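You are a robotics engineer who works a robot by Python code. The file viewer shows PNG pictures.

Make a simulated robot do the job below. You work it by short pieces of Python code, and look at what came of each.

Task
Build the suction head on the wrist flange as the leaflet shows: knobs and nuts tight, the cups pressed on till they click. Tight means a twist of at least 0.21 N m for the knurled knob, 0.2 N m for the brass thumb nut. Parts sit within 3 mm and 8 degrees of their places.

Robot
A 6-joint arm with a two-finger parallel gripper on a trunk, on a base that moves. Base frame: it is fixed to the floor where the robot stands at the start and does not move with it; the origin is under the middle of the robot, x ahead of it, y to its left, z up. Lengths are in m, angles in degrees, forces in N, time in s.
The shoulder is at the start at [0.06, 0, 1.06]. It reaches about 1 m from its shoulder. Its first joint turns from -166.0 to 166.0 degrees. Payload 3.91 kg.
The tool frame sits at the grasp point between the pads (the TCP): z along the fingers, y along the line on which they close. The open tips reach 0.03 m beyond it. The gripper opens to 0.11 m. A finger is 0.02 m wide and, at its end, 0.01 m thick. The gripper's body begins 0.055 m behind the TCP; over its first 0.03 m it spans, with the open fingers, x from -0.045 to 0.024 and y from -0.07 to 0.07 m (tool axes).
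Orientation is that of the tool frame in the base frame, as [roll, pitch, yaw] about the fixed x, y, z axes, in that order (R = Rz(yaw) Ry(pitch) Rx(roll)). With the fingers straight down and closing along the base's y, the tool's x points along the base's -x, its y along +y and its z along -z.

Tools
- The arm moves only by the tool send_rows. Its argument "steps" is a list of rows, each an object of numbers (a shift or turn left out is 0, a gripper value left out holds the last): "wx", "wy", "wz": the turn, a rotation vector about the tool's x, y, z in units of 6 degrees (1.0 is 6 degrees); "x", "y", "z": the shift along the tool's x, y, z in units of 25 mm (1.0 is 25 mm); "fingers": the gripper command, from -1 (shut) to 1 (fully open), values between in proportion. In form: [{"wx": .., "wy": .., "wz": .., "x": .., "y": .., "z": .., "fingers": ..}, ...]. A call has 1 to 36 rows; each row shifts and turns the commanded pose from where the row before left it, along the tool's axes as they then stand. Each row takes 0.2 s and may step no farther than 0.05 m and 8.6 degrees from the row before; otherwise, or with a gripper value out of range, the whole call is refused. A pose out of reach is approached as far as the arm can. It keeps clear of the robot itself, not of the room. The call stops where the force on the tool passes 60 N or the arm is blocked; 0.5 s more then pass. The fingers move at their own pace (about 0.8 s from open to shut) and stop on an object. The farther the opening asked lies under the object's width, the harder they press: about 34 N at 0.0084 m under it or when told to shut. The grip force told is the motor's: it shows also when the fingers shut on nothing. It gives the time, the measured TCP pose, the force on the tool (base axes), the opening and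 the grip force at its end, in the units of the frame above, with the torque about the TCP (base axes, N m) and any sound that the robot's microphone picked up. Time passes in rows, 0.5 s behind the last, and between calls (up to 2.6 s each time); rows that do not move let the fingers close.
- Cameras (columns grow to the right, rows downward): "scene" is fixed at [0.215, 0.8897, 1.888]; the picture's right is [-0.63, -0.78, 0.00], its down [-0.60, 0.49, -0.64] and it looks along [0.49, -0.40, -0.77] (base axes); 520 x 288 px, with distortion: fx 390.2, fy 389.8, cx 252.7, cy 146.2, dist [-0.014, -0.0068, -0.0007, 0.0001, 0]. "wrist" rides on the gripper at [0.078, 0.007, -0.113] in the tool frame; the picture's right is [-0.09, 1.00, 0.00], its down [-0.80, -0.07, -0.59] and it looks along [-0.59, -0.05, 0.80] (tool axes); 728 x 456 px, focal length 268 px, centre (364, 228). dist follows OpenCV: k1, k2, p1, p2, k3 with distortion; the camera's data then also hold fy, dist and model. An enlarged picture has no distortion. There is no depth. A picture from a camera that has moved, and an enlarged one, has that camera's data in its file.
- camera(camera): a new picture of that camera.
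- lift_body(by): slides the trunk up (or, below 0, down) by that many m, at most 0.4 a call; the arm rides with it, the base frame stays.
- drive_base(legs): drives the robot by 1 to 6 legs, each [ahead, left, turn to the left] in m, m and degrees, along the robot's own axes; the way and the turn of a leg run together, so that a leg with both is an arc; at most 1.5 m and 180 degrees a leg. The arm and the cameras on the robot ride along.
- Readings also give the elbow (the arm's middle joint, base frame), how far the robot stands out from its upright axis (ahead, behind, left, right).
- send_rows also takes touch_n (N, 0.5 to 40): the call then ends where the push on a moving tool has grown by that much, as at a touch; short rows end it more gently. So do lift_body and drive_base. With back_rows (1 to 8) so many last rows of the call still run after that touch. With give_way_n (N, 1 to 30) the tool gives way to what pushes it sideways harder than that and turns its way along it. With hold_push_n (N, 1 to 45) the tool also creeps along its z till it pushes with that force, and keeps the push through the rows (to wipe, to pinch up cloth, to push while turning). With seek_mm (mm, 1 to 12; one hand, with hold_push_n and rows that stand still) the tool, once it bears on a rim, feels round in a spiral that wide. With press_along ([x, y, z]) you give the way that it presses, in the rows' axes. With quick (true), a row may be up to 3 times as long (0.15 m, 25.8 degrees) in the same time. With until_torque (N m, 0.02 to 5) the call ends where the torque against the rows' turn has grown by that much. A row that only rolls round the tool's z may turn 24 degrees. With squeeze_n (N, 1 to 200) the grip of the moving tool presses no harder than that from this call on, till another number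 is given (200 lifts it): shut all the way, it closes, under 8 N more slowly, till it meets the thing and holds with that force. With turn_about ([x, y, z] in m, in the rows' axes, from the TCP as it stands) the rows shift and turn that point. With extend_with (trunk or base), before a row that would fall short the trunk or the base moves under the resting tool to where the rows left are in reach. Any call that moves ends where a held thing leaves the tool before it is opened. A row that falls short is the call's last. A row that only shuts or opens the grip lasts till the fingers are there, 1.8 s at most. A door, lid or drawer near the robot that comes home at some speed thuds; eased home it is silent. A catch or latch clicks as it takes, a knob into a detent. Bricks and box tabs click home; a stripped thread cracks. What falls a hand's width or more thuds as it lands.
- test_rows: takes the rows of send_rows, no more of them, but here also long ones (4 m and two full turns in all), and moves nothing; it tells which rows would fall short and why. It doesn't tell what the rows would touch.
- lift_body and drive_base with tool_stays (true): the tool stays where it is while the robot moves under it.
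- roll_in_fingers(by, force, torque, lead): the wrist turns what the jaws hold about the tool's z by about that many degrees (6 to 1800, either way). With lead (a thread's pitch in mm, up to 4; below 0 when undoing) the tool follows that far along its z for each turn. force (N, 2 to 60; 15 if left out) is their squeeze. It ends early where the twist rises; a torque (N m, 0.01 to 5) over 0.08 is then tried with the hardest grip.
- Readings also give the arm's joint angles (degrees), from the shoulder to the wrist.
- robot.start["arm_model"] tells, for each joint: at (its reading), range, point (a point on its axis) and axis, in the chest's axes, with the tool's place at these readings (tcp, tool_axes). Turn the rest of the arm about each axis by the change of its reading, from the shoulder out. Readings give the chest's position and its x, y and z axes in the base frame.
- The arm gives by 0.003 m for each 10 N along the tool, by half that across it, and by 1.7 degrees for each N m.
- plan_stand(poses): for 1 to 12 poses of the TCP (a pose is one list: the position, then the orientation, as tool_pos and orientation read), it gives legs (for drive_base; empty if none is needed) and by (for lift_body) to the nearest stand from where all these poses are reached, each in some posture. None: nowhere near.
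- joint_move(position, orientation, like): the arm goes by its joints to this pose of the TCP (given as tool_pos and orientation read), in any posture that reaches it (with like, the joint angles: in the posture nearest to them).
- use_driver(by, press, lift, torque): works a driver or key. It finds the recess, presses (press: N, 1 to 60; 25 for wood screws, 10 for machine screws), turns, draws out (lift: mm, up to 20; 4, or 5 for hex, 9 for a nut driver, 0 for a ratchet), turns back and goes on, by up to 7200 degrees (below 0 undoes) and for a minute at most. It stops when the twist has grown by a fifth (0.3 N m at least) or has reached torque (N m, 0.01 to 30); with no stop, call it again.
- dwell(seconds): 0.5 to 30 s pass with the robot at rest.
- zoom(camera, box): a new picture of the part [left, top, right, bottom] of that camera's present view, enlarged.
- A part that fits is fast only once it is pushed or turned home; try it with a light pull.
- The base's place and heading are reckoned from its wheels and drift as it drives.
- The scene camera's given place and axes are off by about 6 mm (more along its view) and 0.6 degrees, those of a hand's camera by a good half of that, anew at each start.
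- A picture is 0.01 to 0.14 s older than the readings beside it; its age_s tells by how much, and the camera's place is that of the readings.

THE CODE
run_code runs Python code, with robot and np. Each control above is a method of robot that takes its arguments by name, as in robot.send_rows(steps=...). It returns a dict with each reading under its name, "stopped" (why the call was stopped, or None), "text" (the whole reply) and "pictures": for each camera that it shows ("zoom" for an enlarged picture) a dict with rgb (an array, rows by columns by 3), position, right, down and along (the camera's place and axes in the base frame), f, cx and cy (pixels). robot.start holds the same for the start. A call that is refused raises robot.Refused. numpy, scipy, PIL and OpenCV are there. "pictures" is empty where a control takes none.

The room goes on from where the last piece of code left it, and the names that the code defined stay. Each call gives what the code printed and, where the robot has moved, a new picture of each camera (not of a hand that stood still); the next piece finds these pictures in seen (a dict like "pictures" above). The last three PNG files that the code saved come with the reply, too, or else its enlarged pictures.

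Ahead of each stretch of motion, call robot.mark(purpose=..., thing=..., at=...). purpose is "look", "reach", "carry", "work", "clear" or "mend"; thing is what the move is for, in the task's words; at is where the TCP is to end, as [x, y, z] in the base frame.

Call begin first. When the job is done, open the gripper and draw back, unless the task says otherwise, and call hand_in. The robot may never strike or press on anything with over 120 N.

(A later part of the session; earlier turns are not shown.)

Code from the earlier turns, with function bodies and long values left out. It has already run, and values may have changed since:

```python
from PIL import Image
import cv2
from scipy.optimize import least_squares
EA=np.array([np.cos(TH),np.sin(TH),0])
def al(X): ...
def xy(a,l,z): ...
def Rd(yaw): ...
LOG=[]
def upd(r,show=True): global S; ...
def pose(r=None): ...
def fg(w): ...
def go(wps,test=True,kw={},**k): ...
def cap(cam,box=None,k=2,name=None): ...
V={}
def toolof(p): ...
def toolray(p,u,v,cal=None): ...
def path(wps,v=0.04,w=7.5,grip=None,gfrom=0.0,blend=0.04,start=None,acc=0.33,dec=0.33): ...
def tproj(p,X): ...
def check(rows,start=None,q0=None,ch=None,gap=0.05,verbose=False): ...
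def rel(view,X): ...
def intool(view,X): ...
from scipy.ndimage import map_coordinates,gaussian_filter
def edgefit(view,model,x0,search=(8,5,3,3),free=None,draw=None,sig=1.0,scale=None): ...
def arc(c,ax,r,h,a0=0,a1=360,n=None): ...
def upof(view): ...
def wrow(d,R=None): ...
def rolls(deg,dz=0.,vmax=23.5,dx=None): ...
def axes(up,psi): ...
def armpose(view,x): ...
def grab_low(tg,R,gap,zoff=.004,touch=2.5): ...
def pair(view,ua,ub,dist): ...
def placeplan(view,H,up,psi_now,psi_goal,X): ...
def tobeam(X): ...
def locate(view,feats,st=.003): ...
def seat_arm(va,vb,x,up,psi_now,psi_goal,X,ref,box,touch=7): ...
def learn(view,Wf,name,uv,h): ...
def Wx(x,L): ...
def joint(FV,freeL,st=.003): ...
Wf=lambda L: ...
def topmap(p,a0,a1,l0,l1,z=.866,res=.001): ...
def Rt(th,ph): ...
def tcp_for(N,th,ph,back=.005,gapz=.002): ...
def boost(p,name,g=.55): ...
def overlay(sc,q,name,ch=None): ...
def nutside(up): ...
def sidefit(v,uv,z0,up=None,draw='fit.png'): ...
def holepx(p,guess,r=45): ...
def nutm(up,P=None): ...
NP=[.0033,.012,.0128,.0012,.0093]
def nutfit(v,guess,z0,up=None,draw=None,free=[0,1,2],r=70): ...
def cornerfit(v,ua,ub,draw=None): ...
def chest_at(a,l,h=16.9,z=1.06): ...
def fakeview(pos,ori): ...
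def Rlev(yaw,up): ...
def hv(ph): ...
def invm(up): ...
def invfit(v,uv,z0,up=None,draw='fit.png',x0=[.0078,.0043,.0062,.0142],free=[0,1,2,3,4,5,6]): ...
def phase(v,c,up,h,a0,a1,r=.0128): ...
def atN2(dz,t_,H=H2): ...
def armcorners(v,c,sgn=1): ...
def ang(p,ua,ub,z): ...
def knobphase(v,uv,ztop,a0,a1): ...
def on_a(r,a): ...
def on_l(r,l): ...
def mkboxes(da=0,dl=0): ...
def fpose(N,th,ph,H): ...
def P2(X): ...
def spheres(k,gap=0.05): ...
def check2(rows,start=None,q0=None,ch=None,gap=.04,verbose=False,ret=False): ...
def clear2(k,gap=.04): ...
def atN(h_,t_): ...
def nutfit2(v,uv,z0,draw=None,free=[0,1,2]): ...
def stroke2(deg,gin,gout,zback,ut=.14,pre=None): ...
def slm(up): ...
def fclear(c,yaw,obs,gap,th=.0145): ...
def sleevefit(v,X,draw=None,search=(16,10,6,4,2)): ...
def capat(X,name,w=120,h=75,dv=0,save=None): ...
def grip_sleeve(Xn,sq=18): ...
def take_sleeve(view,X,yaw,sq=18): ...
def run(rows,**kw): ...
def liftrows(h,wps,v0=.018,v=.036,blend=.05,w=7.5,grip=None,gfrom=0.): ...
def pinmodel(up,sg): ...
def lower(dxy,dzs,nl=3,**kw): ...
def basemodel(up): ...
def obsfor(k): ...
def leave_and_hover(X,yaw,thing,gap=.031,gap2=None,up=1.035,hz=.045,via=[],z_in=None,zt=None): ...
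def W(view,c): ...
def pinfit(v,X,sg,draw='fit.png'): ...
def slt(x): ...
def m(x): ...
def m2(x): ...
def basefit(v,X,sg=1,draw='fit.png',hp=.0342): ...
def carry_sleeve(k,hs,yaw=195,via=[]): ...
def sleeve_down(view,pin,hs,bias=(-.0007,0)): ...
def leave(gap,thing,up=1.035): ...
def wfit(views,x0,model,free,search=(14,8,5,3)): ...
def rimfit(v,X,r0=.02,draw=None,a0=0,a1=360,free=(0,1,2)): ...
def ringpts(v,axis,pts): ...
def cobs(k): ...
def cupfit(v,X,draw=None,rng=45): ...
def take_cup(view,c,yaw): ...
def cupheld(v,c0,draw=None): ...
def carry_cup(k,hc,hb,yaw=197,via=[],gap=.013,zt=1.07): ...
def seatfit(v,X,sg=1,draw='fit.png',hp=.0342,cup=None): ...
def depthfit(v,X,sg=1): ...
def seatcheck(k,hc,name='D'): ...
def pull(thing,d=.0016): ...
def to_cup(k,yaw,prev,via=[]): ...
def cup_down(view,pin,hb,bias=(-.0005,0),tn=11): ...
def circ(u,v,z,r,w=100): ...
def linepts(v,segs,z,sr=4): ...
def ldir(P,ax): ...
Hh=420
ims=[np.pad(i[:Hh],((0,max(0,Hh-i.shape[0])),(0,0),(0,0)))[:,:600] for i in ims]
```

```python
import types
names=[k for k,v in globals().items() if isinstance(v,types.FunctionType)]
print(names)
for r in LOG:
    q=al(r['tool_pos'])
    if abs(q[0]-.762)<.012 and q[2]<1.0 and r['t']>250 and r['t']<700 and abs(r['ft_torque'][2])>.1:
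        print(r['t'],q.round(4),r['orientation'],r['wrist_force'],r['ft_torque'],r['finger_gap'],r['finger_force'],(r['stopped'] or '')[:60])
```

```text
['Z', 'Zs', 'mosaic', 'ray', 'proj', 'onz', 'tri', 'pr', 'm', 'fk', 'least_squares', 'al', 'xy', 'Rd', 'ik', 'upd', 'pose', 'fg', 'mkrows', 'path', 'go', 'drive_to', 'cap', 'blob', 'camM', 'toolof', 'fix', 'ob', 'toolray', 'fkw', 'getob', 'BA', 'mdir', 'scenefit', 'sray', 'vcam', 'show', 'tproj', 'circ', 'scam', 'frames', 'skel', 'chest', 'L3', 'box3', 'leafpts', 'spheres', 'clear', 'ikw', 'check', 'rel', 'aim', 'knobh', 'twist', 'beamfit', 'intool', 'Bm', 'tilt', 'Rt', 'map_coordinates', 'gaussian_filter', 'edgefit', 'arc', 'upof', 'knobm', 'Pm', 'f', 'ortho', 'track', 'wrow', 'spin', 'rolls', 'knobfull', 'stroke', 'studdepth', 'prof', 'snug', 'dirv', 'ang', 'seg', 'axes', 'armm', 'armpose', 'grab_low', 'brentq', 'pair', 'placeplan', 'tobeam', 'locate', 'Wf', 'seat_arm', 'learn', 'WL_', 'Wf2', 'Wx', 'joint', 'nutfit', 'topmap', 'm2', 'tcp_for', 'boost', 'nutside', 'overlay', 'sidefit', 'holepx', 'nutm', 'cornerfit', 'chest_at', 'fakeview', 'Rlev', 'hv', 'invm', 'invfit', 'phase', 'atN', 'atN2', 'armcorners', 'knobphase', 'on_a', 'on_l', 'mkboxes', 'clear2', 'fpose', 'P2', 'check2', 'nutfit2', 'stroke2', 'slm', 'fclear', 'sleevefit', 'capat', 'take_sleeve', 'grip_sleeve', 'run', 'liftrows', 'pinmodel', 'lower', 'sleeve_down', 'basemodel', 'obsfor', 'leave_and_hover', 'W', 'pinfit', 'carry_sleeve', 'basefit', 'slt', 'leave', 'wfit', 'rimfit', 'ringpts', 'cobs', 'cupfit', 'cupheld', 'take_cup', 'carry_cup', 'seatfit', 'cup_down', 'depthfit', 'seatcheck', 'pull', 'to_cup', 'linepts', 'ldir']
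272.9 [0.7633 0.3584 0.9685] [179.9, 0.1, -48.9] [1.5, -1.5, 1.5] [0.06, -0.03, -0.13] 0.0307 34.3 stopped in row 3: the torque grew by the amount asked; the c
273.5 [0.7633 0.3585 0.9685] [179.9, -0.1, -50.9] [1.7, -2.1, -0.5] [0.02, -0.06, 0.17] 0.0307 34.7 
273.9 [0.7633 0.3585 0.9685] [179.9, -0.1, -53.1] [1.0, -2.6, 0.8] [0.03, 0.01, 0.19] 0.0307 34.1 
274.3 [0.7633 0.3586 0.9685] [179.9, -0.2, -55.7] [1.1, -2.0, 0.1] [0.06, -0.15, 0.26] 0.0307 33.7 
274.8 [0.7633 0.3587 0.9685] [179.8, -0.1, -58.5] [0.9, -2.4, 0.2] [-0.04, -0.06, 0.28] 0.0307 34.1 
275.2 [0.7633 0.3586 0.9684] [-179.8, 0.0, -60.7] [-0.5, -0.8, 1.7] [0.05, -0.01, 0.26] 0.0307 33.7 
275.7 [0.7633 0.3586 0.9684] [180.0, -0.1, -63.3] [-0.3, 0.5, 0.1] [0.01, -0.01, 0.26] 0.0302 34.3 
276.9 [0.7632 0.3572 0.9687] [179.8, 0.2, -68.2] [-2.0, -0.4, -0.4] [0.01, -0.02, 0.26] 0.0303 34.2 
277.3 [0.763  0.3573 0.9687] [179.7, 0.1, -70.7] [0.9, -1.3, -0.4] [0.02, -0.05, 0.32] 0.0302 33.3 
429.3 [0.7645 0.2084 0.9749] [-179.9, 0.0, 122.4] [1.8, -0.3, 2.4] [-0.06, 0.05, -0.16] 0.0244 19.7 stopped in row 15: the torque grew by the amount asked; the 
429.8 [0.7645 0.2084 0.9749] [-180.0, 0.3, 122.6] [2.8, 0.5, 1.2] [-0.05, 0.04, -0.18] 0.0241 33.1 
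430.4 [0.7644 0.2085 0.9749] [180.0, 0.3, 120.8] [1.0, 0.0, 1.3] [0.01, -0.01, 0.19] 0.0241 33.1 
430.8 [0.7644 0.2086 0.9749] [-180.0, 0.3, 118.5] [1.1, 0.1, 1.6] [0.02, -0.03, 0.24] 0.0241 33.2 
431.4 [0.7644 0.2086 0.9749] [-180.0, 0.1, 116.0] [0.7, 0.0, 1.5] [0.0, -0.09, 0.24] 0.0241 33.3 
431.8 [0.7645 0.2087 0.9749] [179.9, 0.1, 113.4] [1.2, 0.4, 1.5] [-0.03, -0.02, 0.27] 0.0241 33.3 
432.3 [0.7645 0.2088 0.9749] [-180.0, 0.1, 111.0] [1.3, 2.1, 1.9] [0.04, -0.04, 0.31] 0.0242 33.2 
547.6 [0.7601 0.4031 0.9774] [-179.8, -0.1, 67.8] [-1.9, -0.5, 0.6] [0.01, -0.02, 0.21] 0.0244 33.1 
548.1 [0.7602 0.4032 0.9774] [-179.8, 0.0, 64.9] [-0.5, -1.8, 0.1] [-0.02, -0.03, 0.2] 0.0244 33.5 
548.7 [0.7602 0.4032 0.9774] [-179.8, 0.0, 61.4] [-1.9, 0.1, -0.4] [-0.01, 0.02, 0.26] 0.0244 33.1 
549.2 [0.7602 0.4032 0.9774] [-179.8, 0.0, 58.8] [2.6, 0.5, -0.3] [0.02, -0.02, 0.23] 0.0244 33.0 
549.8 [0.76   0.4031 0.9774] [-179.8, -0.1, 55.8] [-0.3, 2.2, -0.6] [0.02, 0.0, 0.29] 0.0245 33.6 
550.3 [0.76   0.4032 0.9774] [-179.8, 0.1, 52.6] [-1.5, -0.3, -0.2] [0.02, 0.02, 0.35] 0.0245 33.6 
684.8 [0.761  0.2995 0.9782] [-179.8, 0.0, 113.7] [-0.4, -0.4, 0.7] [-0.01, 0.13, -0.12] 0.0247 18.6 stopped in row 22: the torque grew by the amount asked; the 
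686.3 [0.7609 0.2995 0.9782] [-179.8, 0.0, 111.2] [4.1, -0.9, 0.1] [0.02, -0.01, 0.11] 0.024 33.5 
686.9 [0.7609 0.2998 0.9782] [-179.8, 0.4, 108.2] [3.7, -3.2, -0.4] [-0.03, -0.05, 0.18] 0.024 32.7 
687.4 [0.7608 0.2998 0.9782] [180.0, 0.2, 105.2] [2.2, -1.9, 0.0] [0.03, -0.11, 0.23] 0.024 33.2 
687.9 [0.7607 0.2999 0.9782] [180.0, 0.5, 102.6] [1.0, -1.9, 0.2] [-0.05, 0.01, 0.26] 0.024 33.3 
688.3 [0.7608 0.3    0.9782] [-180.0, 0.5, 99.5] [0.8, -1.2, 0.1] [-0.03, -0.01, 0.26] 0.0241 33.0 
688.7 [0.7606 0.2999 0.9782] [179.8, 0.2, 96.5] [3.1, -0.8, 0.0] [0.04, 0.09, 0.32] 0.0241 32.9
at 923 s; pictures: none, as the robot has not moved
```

```python
print(NP)
for r in LOG:
    if 535<r['t']<553: print(r['t'],al(r['tool_pos']).round(4),r['orientation'],r['wrist_force'],r['ft_torque'],r['finger_gap'],r['finger_force'],(r['stopped'] or '')[:40])
V['fg']=cap('scene',[270,70,340,150],6,'a.png')
# the finger's outline, from the scene camera: sizes at the hand
print(pose())
X=circ(905,457,.9604,0);capat(X,'T',w=60,h=45);up=upof('T')
x=edgefit('T',nutm(up),[*intool('T',X),0,0,*NP],search=(8,5,3),free=[0,1],draw='fit.png');print(al(W('T',x[:3])))
```

```text
[0.0033, 0.012, 0.0128, 0.0012, 0.0093]
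536.0 [0.744  0.4038 0.9816] [178.7, -0.5, -118.2] [-0.3, 0.2, -0.5] [0.01, 0.0, -0.02] 0.0658 0.0 
537.7 [0.7614 0.4058 0.9808] [-179.9, 0.2, -117.9] [0.5, -0.7, -0.3] [0.0, 0.0, -0.02] 0.0397 0.1 
539.9 [0.7598 0.4042 0.9815] [-180.0, -0.2, -64.8] [0.4, -0.1, 0.1] [-0.01, -0.03, 0.02] 0.0342 0.1 
540.8 [0.7605 0.4032 0.9777] [-179.9, -0.2, -64.9] [1.7, -0.8, 0.8] [0.01, 0.0, -0.01] 0.0253 17.0 
546.5 [0.7602 0.4031 0.9774] [-179.8, 0.0, 70.1] [-1.3, 0.2, 1.2] [-0.02, 0.01, -0.08] 0.0246 22.0 stopped in row 23: the torque grew by th
547.1 [0.7602 0.4031 0.9774] [-179.8, -0.2, 70.3] [-2.3, 0.7, 1.6] [0.0, -0.01, 0.01] 0.0244 33.6 
547.6 [0.7601 0.4031 0.9774] [-179.8, -0.1, 67.8] [-1.9, -0.5, 0.6] [0.01, -0.02, 0.21] 0.0244 33.1 
548.1 [0.7602 0.4032 0.9774] [-179.8, 0.0, 64.9] [-0.5, -1.8, 0.1] [-0.02, -0.03, 0.2] 0.0244 33.5 
548.7 [0.7602 0.4032 0.9774] [-179.8, 0.0, 61.4] [-1.9, 0.1, -0.4] [-0.01, 0.02, 0.26] 0.0244 33.1 
549.2 [0.7602 0.4032 0.9774] [-179.8, 0.0, 58.8] [2.6, 0.5, -0.3] [0.02, -0.02, 0.23] 0.0244 33.0 
549.8 [0.76   0.4031 0.9774] [-179.8, -0.1, 55.8] [-0.3, 2.2, -0.6] [0.02, 0.0, 0.29] 0.0245 33.6 
550.3 [0.76   0.4032 0.9774] [-179.8, 0.1, 52.6] [-1.5, -0.3, -0.2] [0.02, 0.02, 0.35] 0.0245 33.6 
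551.0 [0.7609 0.4029 0.9782] [-179.7, 0.1, 52.2] [0.6, 0.4, -0.5] [-0.03, 0.01, 0.0] 0.0362 0.1 
(array([0.6693, 0.3389, 1.1732]), array([[-0.9548, -0.2974,  0.0004],
       [-0.2974,  0.9547, -0.0072],
       [ 0.0017, -0.007 , -1.    ]]))
fit [-0.0256  0.2713  0.2125  0.      0.      0.0033  0.012   0.0128  0.0012  0.0093] sd [0. 0.] n 206 / 212 med 0.43
[0.7629 0.3999 0.9604]
at 923 s; pictures: a.png, fit.png
```

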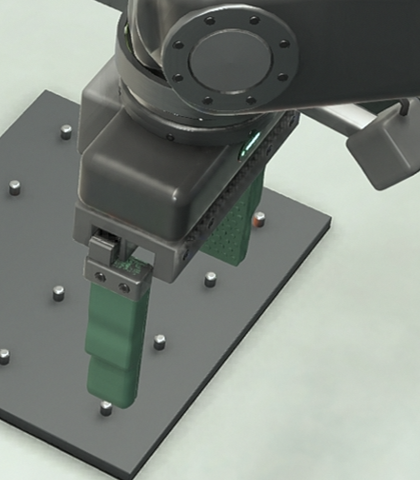

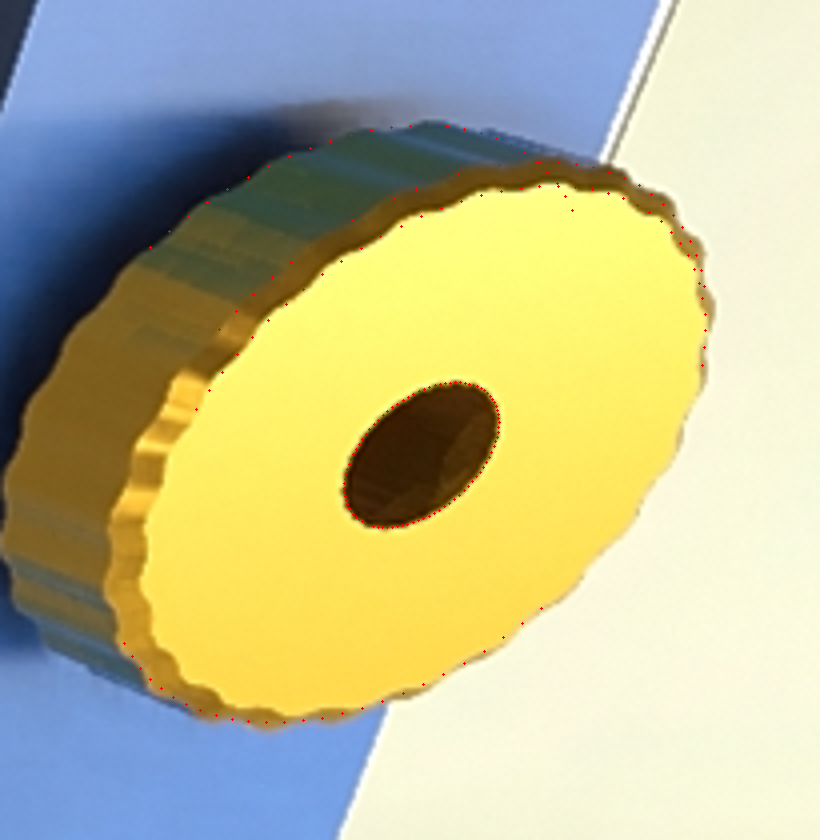

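```python
print(np.degrees(np.arctan2(EA[1],EA[0])))
N0=xy(.7622,.3993,.9597);p,R=pose()
rows=path([([N0[0],N0[1],1.11],Rd(141)),([N0[0],N0[1],1.03],None)],v=.036,blend=.03,grip=.037,gfrom=0)
rows=rows[:-1]+[{a:(b*f if a!='fingers' else b) for a,b in rows[-1].items()} for f in (.65,.35)]
check(rows,gap=.05,verbose=True);t=robot.test_rows(steps=rows);assert 'every row is in reach' in t['text'],t['text']
robot.mark(purpose='mend',thing='brass thumb nut',at=[float(x) for x in N0+[0,0,.018]])
r=run(rows)
capat(N0,'H',dv=0,save='h.png')
```

```text
16.9
0 [0.7396 0.1374 1.1714] [-30.   7.   0.  94.  -0.  79.  31.] [(0.286, 'finger'), (0.498, 'wrist'), (0.14, 'upper')] 0.0
1 [0.7412 0.1562 1.167 ] [-33.   9.   0.  93.  -0.  79.  37.] [(0.286, 'finger'), (0.495, 'wrist'), (0.14, 'upper')] 0.0
2 [0.7438 0.1861 1.16  ] [-36.  11.   0.  92.  -0.  78.  47.] [(0.281, 'finger'), (0.492, 'wrist'), (0.14, 'upper')] 0.0
3 [0.7467 0.2196 1.1521] [-40.  13.   0.  90.  -0.  77.  58.] [(0.275, 'finger'), (0.488, 'wrist'), (0.14, 'upper')] 0.0
4 [0.7496 0.2531 1.1443] [-43.  16.   0.  88.  -0.  76.  68.] [(0.268, 'finger'), (0.485, 'wrist'), (0.14, 'upper')] 0.0
5 [0.7525 0.2866 1.1364] [-46.  20.   0.  85.   0.  75.  78.] [(0.262, 'finger'), (0.482, 'wrist'), (0.14, 'upper')] 0.0
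6 [0.7554 0.3201 1.1286] [-49.  23.   0.  82.   0.  75.  88.] [(0.256, 'finger'), (0.478, 'wrist'), (0.14, 'upper')] 0.0
7 [0.7582 0.3535 1.1207] [-51.  26.   0.  79.   0.  75.  97.] [(0.251, 'finger'), (0.475, 'body'), (0.14, 'upper')] 0.0
8 [0.7609 0.3846 1.1109] [-53.  30.   0.  76.   0.  75. 106.] [(0.244, 'finger'), (0.47, 'body'), (0.14, 'upper')] 0.0
9 [0.7622 0.3988 1.0877] [-54.  32.   0.  76.   0.  72. 109.] [(0.232, 'finger'), (0.468, 'body'), (0.14, 'upper')] 0.0
10 [0.7622 0.3993 1.0573] [-54.  34.   0.  78.   0.  68. 110.] [(0.217, 'finger'), (0.468, 'body'), (0.14, 'upper')] 0.0
11 [0.7622 0.3993 1.038 ] [-54.  35.   0.  79.   0.  65. 110.] [(0.208, 'finger'), (0.468, 'body'), (0.14, 'upper')] 0.0
12 [0.7622 0.3993 1.0328] [-54.  36.   0.  80.   0.  65. 110.] [(0.205, 'finger'), (0.468, 'body'), (0.14, 'upper')] 0.0
13 [0.7622 0.3993 1.03  ] [-54.  36.   0.  80.   0.  64. 110.] [(0.204, 'finger'), (0.468, 'body'), (0.14, 'upper')] 0.0
rows 14 leaf/wall/table [(0.204, 'finger', 13), (0.468, 'body', 9), (0.14, 'upper', 0)] ik 0.0 dq 10.7 q [-54.  36.   0.  80.   0.  64. 110.]
t 926.9 stop None pos [0.6132, 0.6063, 1.0296] ori [-179.9, 0.2, 141.0] F [0.4, -0.6, 0.5] Tq [0.0, 0.01, 0.0] gap 0.0373 0.0 q [-54.3, 36.4, 0.0, 79.5, 0.0, 64.1, 109.6]
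  > joints allow a turn about the tool's z of: [60.0, -280.0]
  > stops so far: 1, the hardest at 74 N
at 927 s; pictures: scene, wrist, h.png
```

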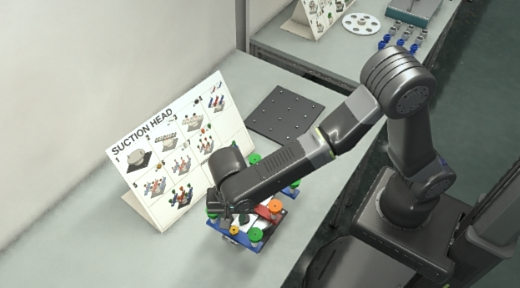

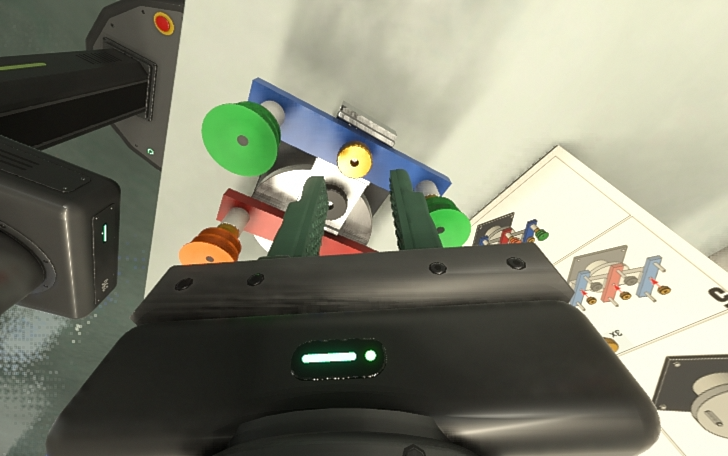

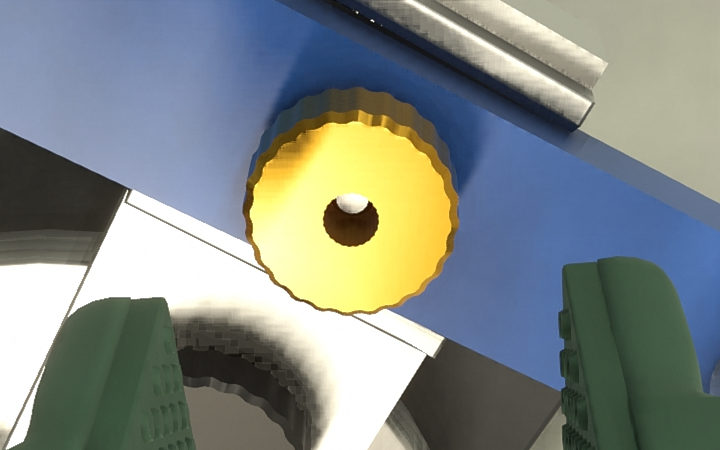

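```python
x=nutfit2('H',(351,220),intool('H',N0)[2],draw='fit.png')
assert abs(W('H',x[:3])[2]-.96)<.003
Xn=rel('H',W('H',x[:3]));tgt=Xn+[0,0,.0185]
r=go([(tgt+[0,0,.03],Rd(141)),(tgt,None)],v=.016,blend=.01,kw=dict(touch_n=8))
capat(Xn,'P',dv=-6,save='n3.png')
c0=intool('P',Xn);x=nutfit2('P',holepx(V['P'],tproj(V['P'],c0),60),c0[2],draw='fit.png')
```

```text
fit [ 0.     -0.0032  0.0688  0.      0.      0.0033  0.012   0.0128  0.0012  0.0093] sd [0.0001 0.     0.0002] n 203 / 212 med 0.47
nut top in tool [ 0.     -0.0032  0.0688] world [0.7603 0.4001 0.9603]
t 929.5 stop None pos [0.6116, 0.6033, 0.9809] ori [-179.9, 0.2, 141.0] F [0.0, -0.8, -0.4] Tq [0.0, 0.01, -0.02] gap 0.0373 0.0 q [-54.4, 39.9, 0.0, 82.9, 0.0, 57.2, 109.8]
  > joints allow a turn about the tool's z of: [60.0, -280.0]
  > stops so far: 1, the hardest at 74 N
fit [0.0003 0.0005 0.0201 0.     0.     0.0033 0.012  0.0128 0.0012 0.0093] sd [0.0001 0.     0.0001] n 182 / 212 med 0.57
nut top in tool [0.0003 0.0005 0.0201] world [0.7603 0.4009 0.9588]
at 930 s; pictures: scene, wrist, n3.png, fit.png
```

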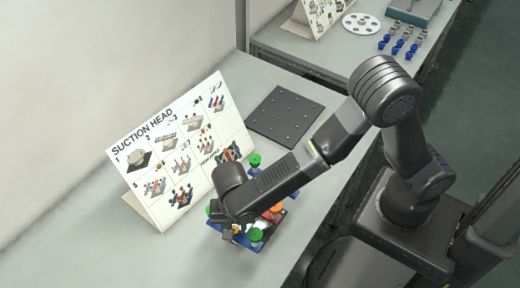

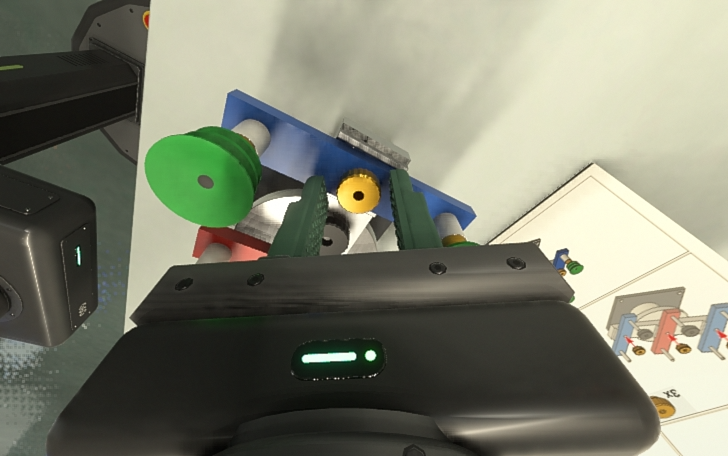

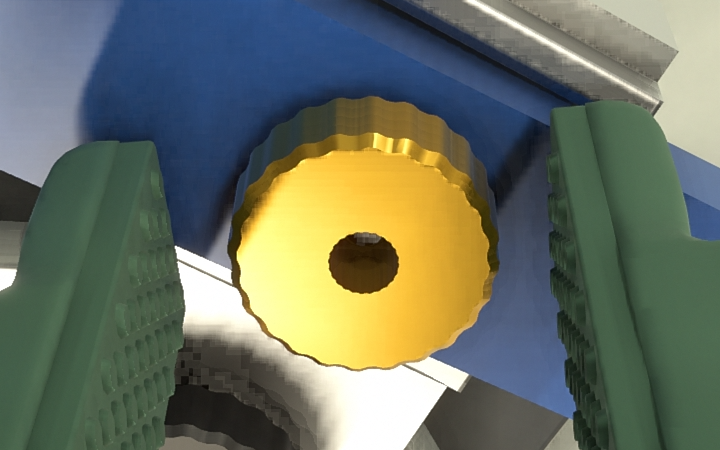

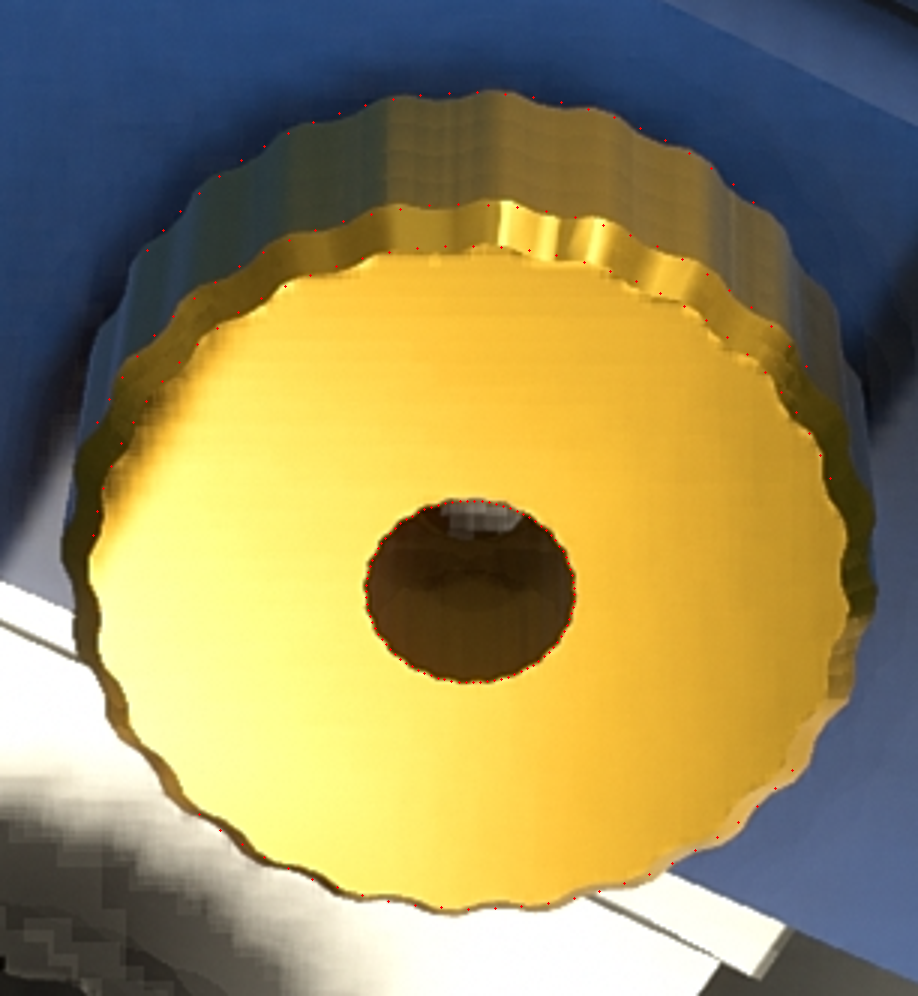

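```python
r=upd(robot.send_rows(steps=[dict(z=.0015/.025,y=.0003/.025,fingers=fg(.03)),{'fingers':-1}],squeeze_n=200))
assert .022<r['finger_gap']<.027
r=upd(robot.send_rows(steps=rolls(-55,-.00015,9.),until_torque=.7))
capat(Xn,'P',dv=-6,save='n3.png')
c0=intool('P',Xn);x=nutfit2('P',holepx(V['P'],tproj(V['P'],c0),60),c0[2])
V['Pw']=cap('wrist',[270,60,450,250],6,'b.png')
```

```text
t 930.3 stop None pos [0.6112, 0.6055, 0.9791] ori [-180.0, -0.2, 141.2] F [1.2, 0.6, 3.2] Tq [-0.01, 0.08, 0.0] gap 0.0244 34.2 q [-54.3, 40.1, 0.0, 82.8, 0.4, 57.0, 109.4]
  > joints allow a turn about the tool's z of: [60.0, -280.0]
  > stops so far: 1, the hardest at 74 N
t 932.4 stop None pos [0.6109, 0.6053, 0.9791] ori [179.9, 0.2, -164.1] F [-0.7, 2.4, 0.6] Tq [-0.1, 0.08, 0.02] gap 0.0243 33.9 q [-54.4, 39.9, 0.0, 83.0, 0.1, 56.8, 54.7]
  > joints allow a turn about the tool's z of: [110.0, -220.0]
  > stops so far: 1, the hardest at 74 N
fit [-0.0001  0.      0.0188  0.      0.      0.0033  0.012   0.0128  0.0012  0.0093] sd [0.0001 0.     0.0001] n 182 / 212 med 0.54
nut top in tool [-0.0001  0.      0.0188] world [0.7605 0.4    0.9598]
at 932 s; pictures: scene, wrist, n3.png, b.png
```

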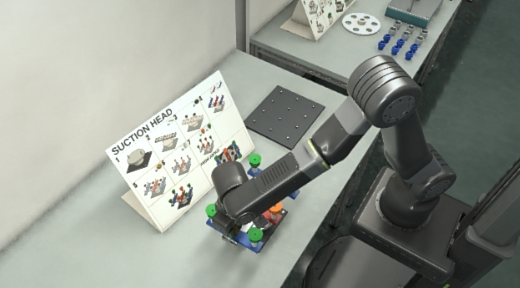

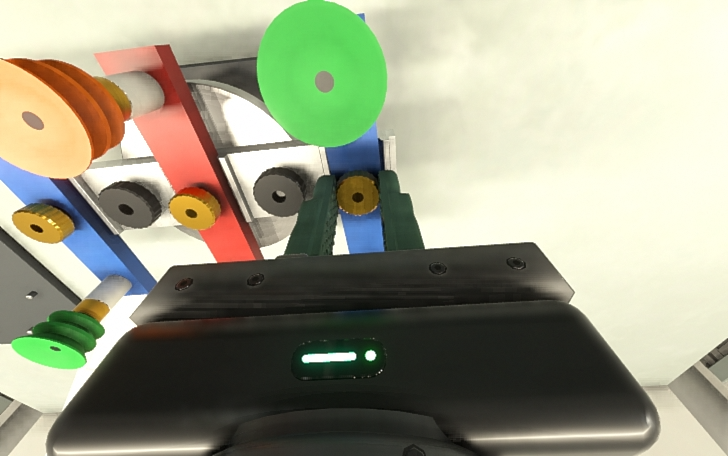

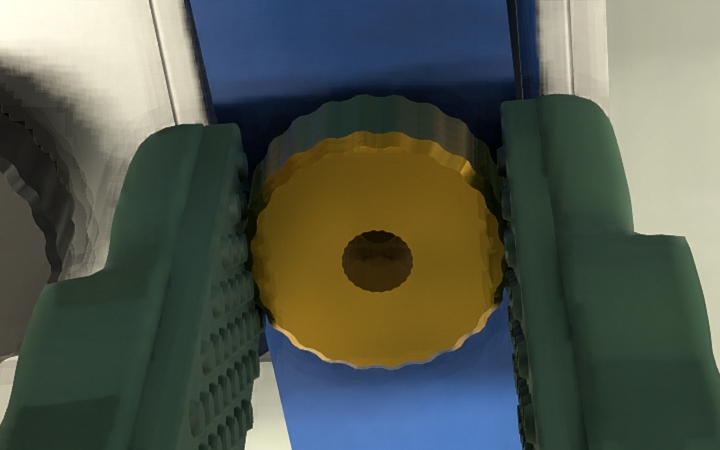

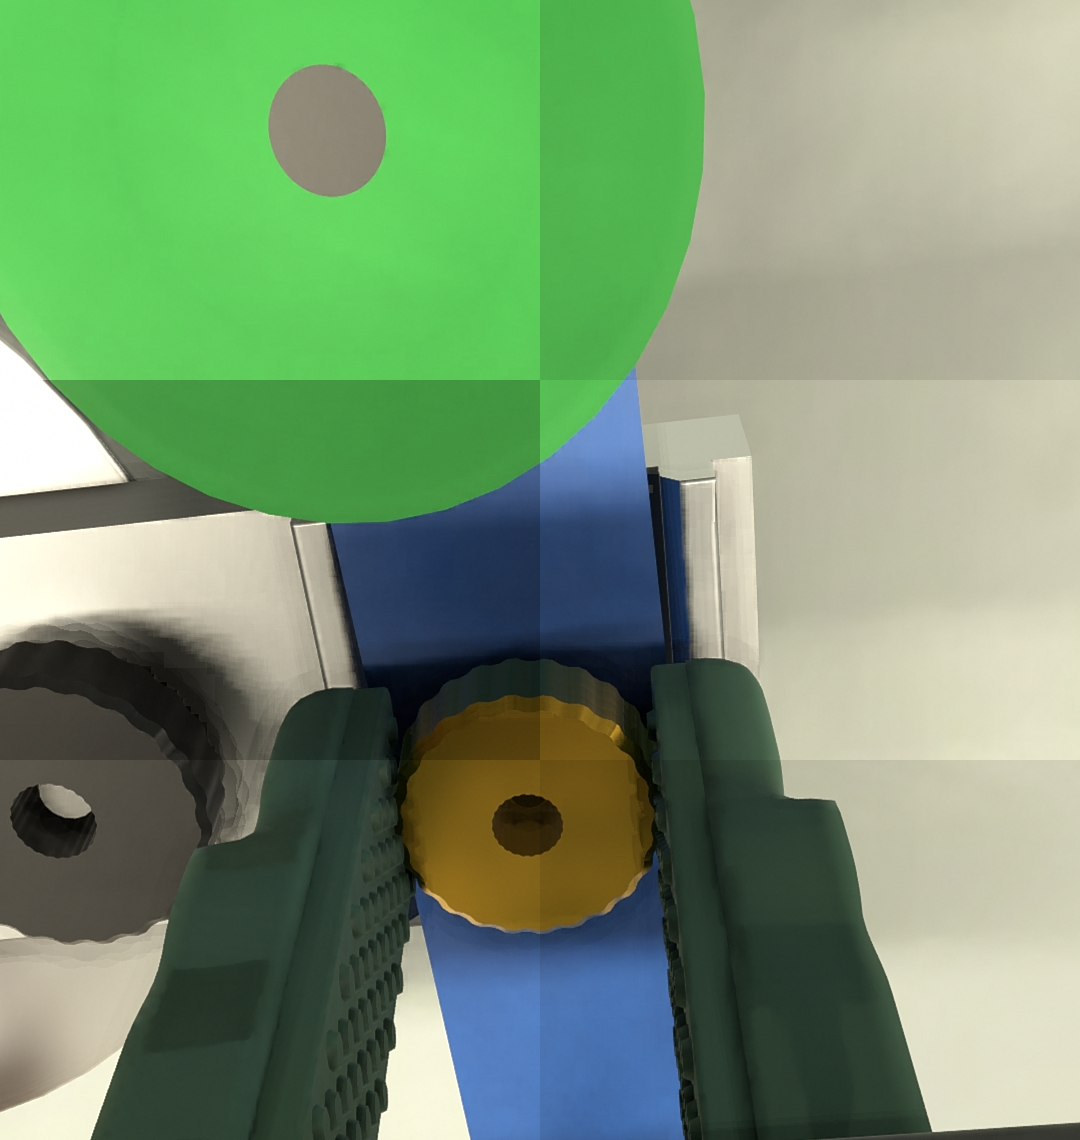

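```python
def armangle(tag):
    V['Aw2']=cap('wrist',[100,20,460,250],5,'b.png');v='Aw2';p=V[v]
    # near cup's middle and nut's bore give the arm's line
    X=xy(.6965,.3985,1.0038);capat(X,'T',w=60,h=45);up=upof('T');c0=intool('T',X)
    im=V['T']['rgb'].astype(float);m=((im[...,1]-im[...,0])<25).astype(np.uint8);n,lab,st,ce=cv2.connectedComponentsWithStats(m);i=1+np.argmax(st[1:,4])
    o,d=toolray(V['T'],*ce[i]);c=o+d*(c0[2]+.0038-o[2])/d[2]
    x=edgefit('T',lambda x:[arc(x,up,.003,0,0,360)],c,search=(8,5,3),free=[0,1]);cup=al(W('T',x))
    capat(N0,'T',dv=-6);c0=intool('T',N0);y=nutfit2('T',holepx(V['T'],tproj(V['T'],c0),60),c0[2]);nut=al(W('T',y[:3]))
    print(tag,'cup',cup,'nut',nut,'angle',np.degrees(np.arctan2(nut[1]-cup[1],nut[0]-cup[0])).round(2));return y[:3]
armangle('before')
robot.mark(purpose='mend',thing='blue arm',at=[float(v) for v in pose()[0]-[0,0,.0095]])
r=upd(robot.send_rows(steps=[{'fingers':fg(.038)}]),False);assert r['finger_gap']>.036
r=upd(robot.send_rows(steps=[wrow([0,0,-d]) for d in (.0025,.003,.0025,.0015)],touch_n=6))
y=armangle('dipped');print('tips below arm top',.03-(y[2]+.016))
```

```text
fit [ 0.0643 -0.0031 -0.0214] sd [0. 0.] n 91 / 91 med 0.49
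fit [-0.      0.      0.0187  0.      0.      0.0033  0.012   0.0128  0.0012  0.0093] sd [0.0001 0.     0.0001] n 179 / 212 med 0.53
nut top in tool [-0.      0.      0.0187] world [0.7604 0.4    0.9599]
before cup [0.696  0.3978 1.    ] nut [0.7604 0.4    0.9599] angle 1.96
t 934.2 stop None pos [0.6112, 0.6037, 0.9697] ori [179.9, 0.0, -163.9] F [-0.7, -0.3, -0.4] Tq [0.01, 0.02, 0.05] gap 0.0384 0.0 q [-54.4, 40.8, 0.0, 83.5, 0.0, 55.5, 54.7]
  > joints allow a turn about the tool's z of: [110.0, -220.0]
  > stops so far: 1, the hardest at 74 N
fit [ 0.0641 -0.0018 -0.0311] sd [0. 0.] n 91 / 91 med 0.26
fit [-0.      0.0011  0.0089  0.      0.      0.0033  0.012   0.0128  0.0012  0.0093] sd [0.0001 0.     0.0001] n 180 / 212 med 0.49
nut top in tool [-0.      0.0011  0.0089] world [0.76   0.3995 0.9601]
dipped cup [0.6957 0.3975 1.    ] nut [0.76   0.3995 0.9601] angle 1.79
tips below arm top 0.005060011451648153
at 934 s; pictures: scene, wrist, b.png
```

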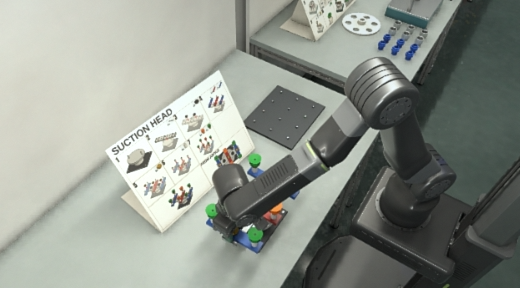

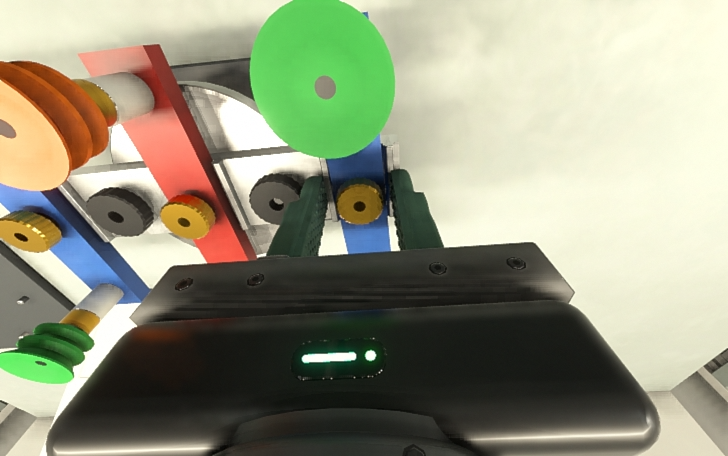

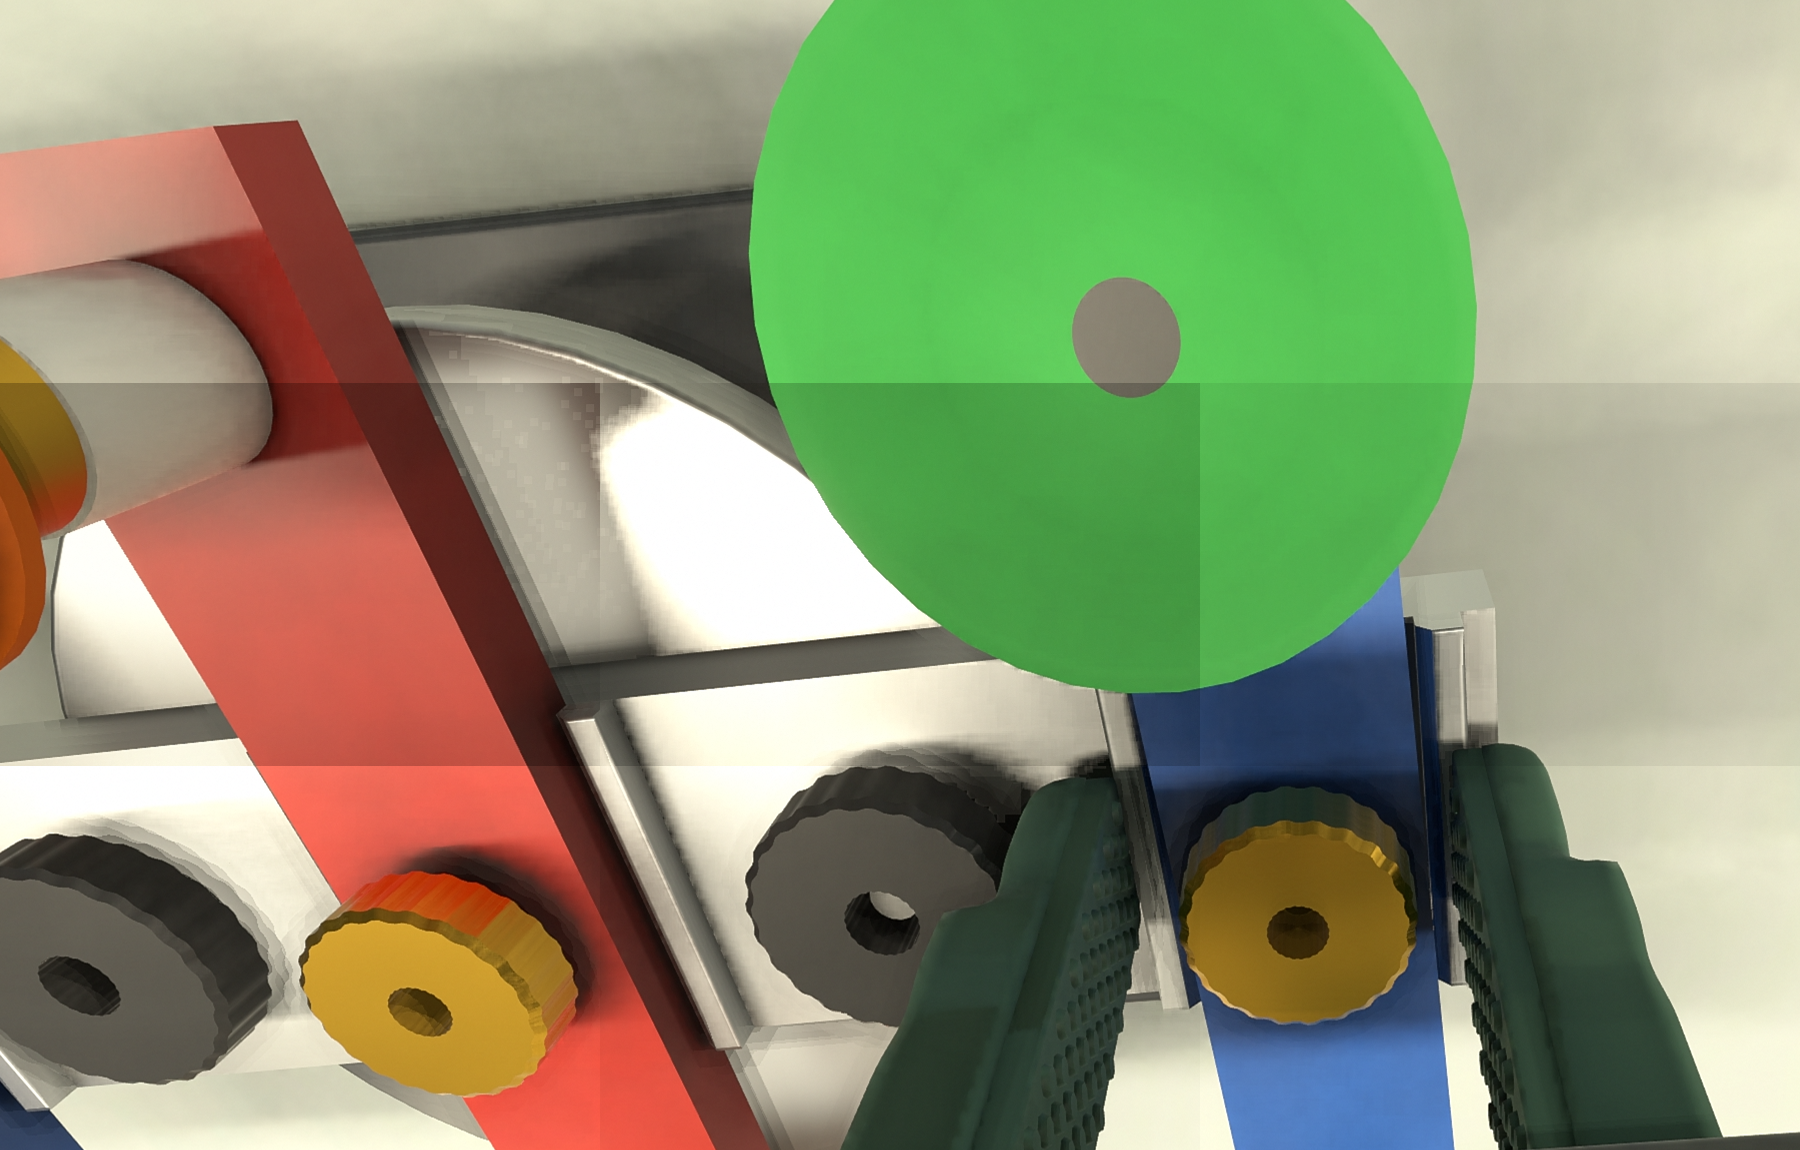

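```python
r=upd(robot.send_rows(steps=[dict(y=.0007/.025,fingers=fg(.034)),{'fingers':-1}]))
y=armangle('squared')
```

```text
t 935.5 stop None pos [0.611, 0.604, 0.9695] ori [179.9, -0.3, -164.0] F [0.0, 0.6, 2.6] Tq [-0.04, -0.05, -0.01] gap 0.0299 34.4 q [-54.2, 41.0, 0.0, 83.1, 0.5, 55.9, 54.4]
  > joints allow a turn about the tool's z of: [110.0, -220.0]
  > stops so far: 1, the hardest at 74 N
fit [ 0.0649  0.0003 -0.0302] sd [0. 0.] n 91 / 91 med 0.22
fit [0.0006 0.0002 0.0093 0.     0.     0.0033 0.012  0.0128 0.0012 0.0093] sd [0.0001 0.     0.0001] n 183 / 212 med 0.64
nut top in tool [0.0006 0.0002 0.0093] world [0.7605 0.4008 0.9602]
squared cup [0.6964 0.4017 1.    ] nut [0.7605 0.4008 0.9602] angle -0.82
at 936 s; pictures: scene, wrist, b.png
```

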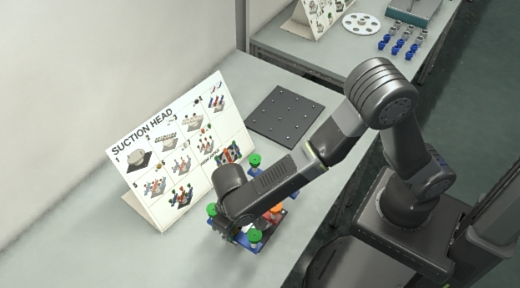

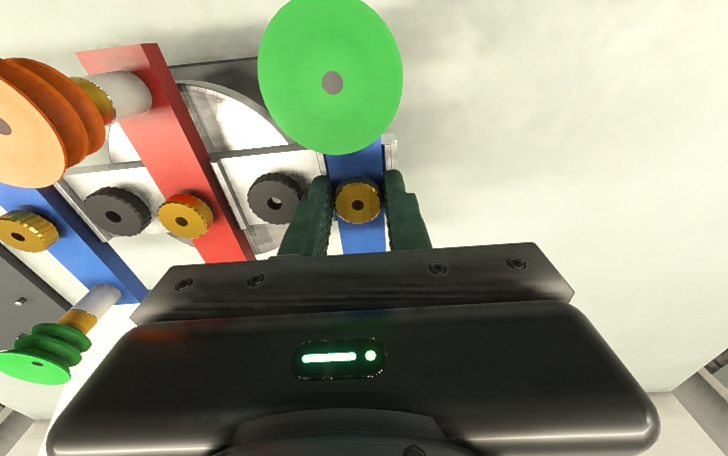

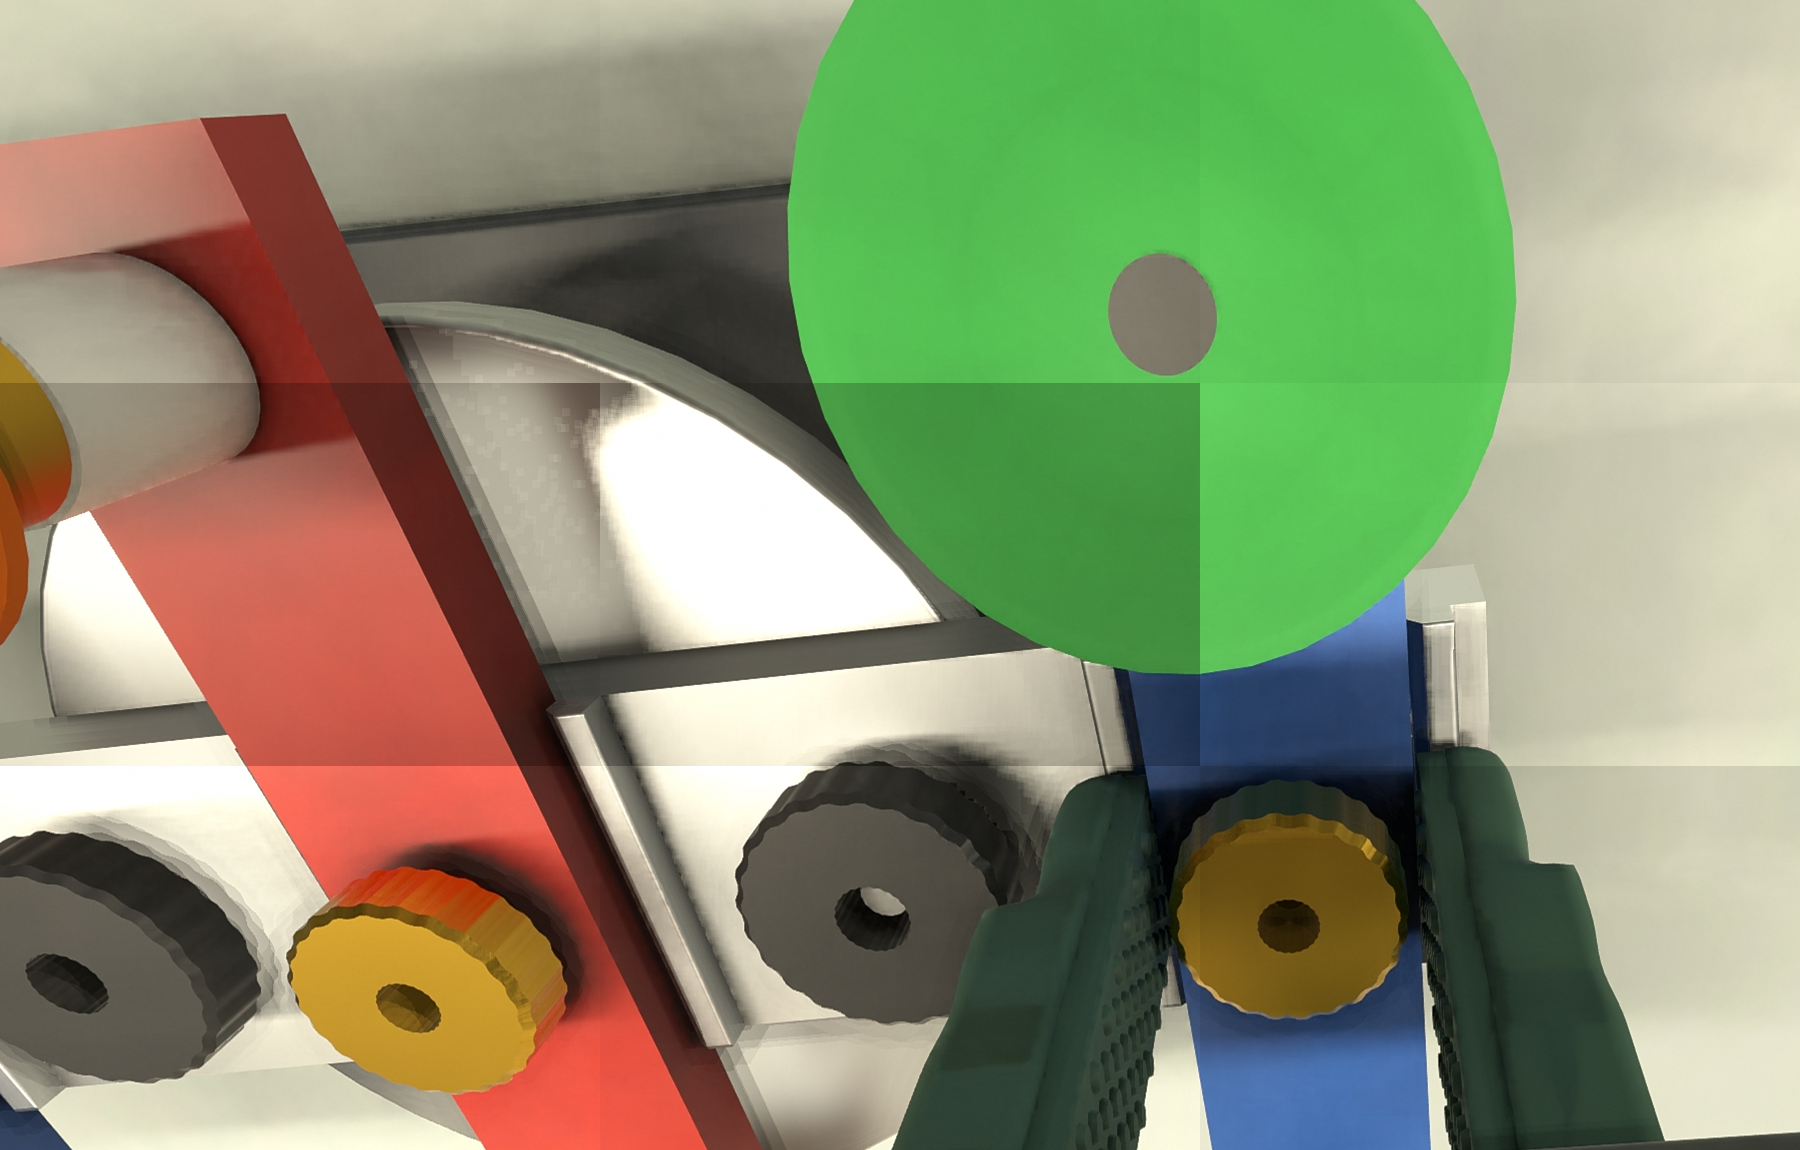

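```python
robot.mark(purpose='mend',thing='brass thumb nut',at=[float(v) for v in pose()[0]+[0,0,.009]])
r=upd(robot.send_rows(steps=[{'fingers':fg(.038)}]),False);assert r['finger_gap']>.036
r=upd(robot.send_rows(steps=[wrow([0,0,d]) for d in (.003,.004,.002)]))
y=armangle('raised')
```

```text
t 937.3 stop stopped in row 3: the held thing left the tool; the commanded pose is now the measured one pos [0.613, 0.6034, 0.9724] ori [179.8, -0.1, -164.0] F [-0.3, -0.5, 0.2] Tq [0.0, -0.03, 0.03] gap 0.0377 0.1 q [-54.2, 40.4, 0.0, 83.4, 0.3, 56.0, 54.4]
  > joints allow a turn about the tool's z of: [110.0, -220.0]
  > stops so far: 1, the hardest at 74 N
  > stopped in row 3: the held thing left the tool; the commanded pose is now the measured one
fit [ 0.0644  0.0018 -0.0271] sd [0. 0.] n 91 / 91 med 0.49
fit [0.0002 0.0016 0.0131 0.     0.     0.0033 0.012  0.0128 0.0012 0.0093] sd [0.0001 0.     0.0001] n 183 / 212 med 0.63
nut top in tool [0.0002 0.0016 0.0131] world [0.7602 0.3994 0.9597]
raised cup [0.696  0.4004 1.    ] nut [0.7602 0.3994 0.9597] angle -0.88
at 937 s; pictures: scene, wrist, b.png
```

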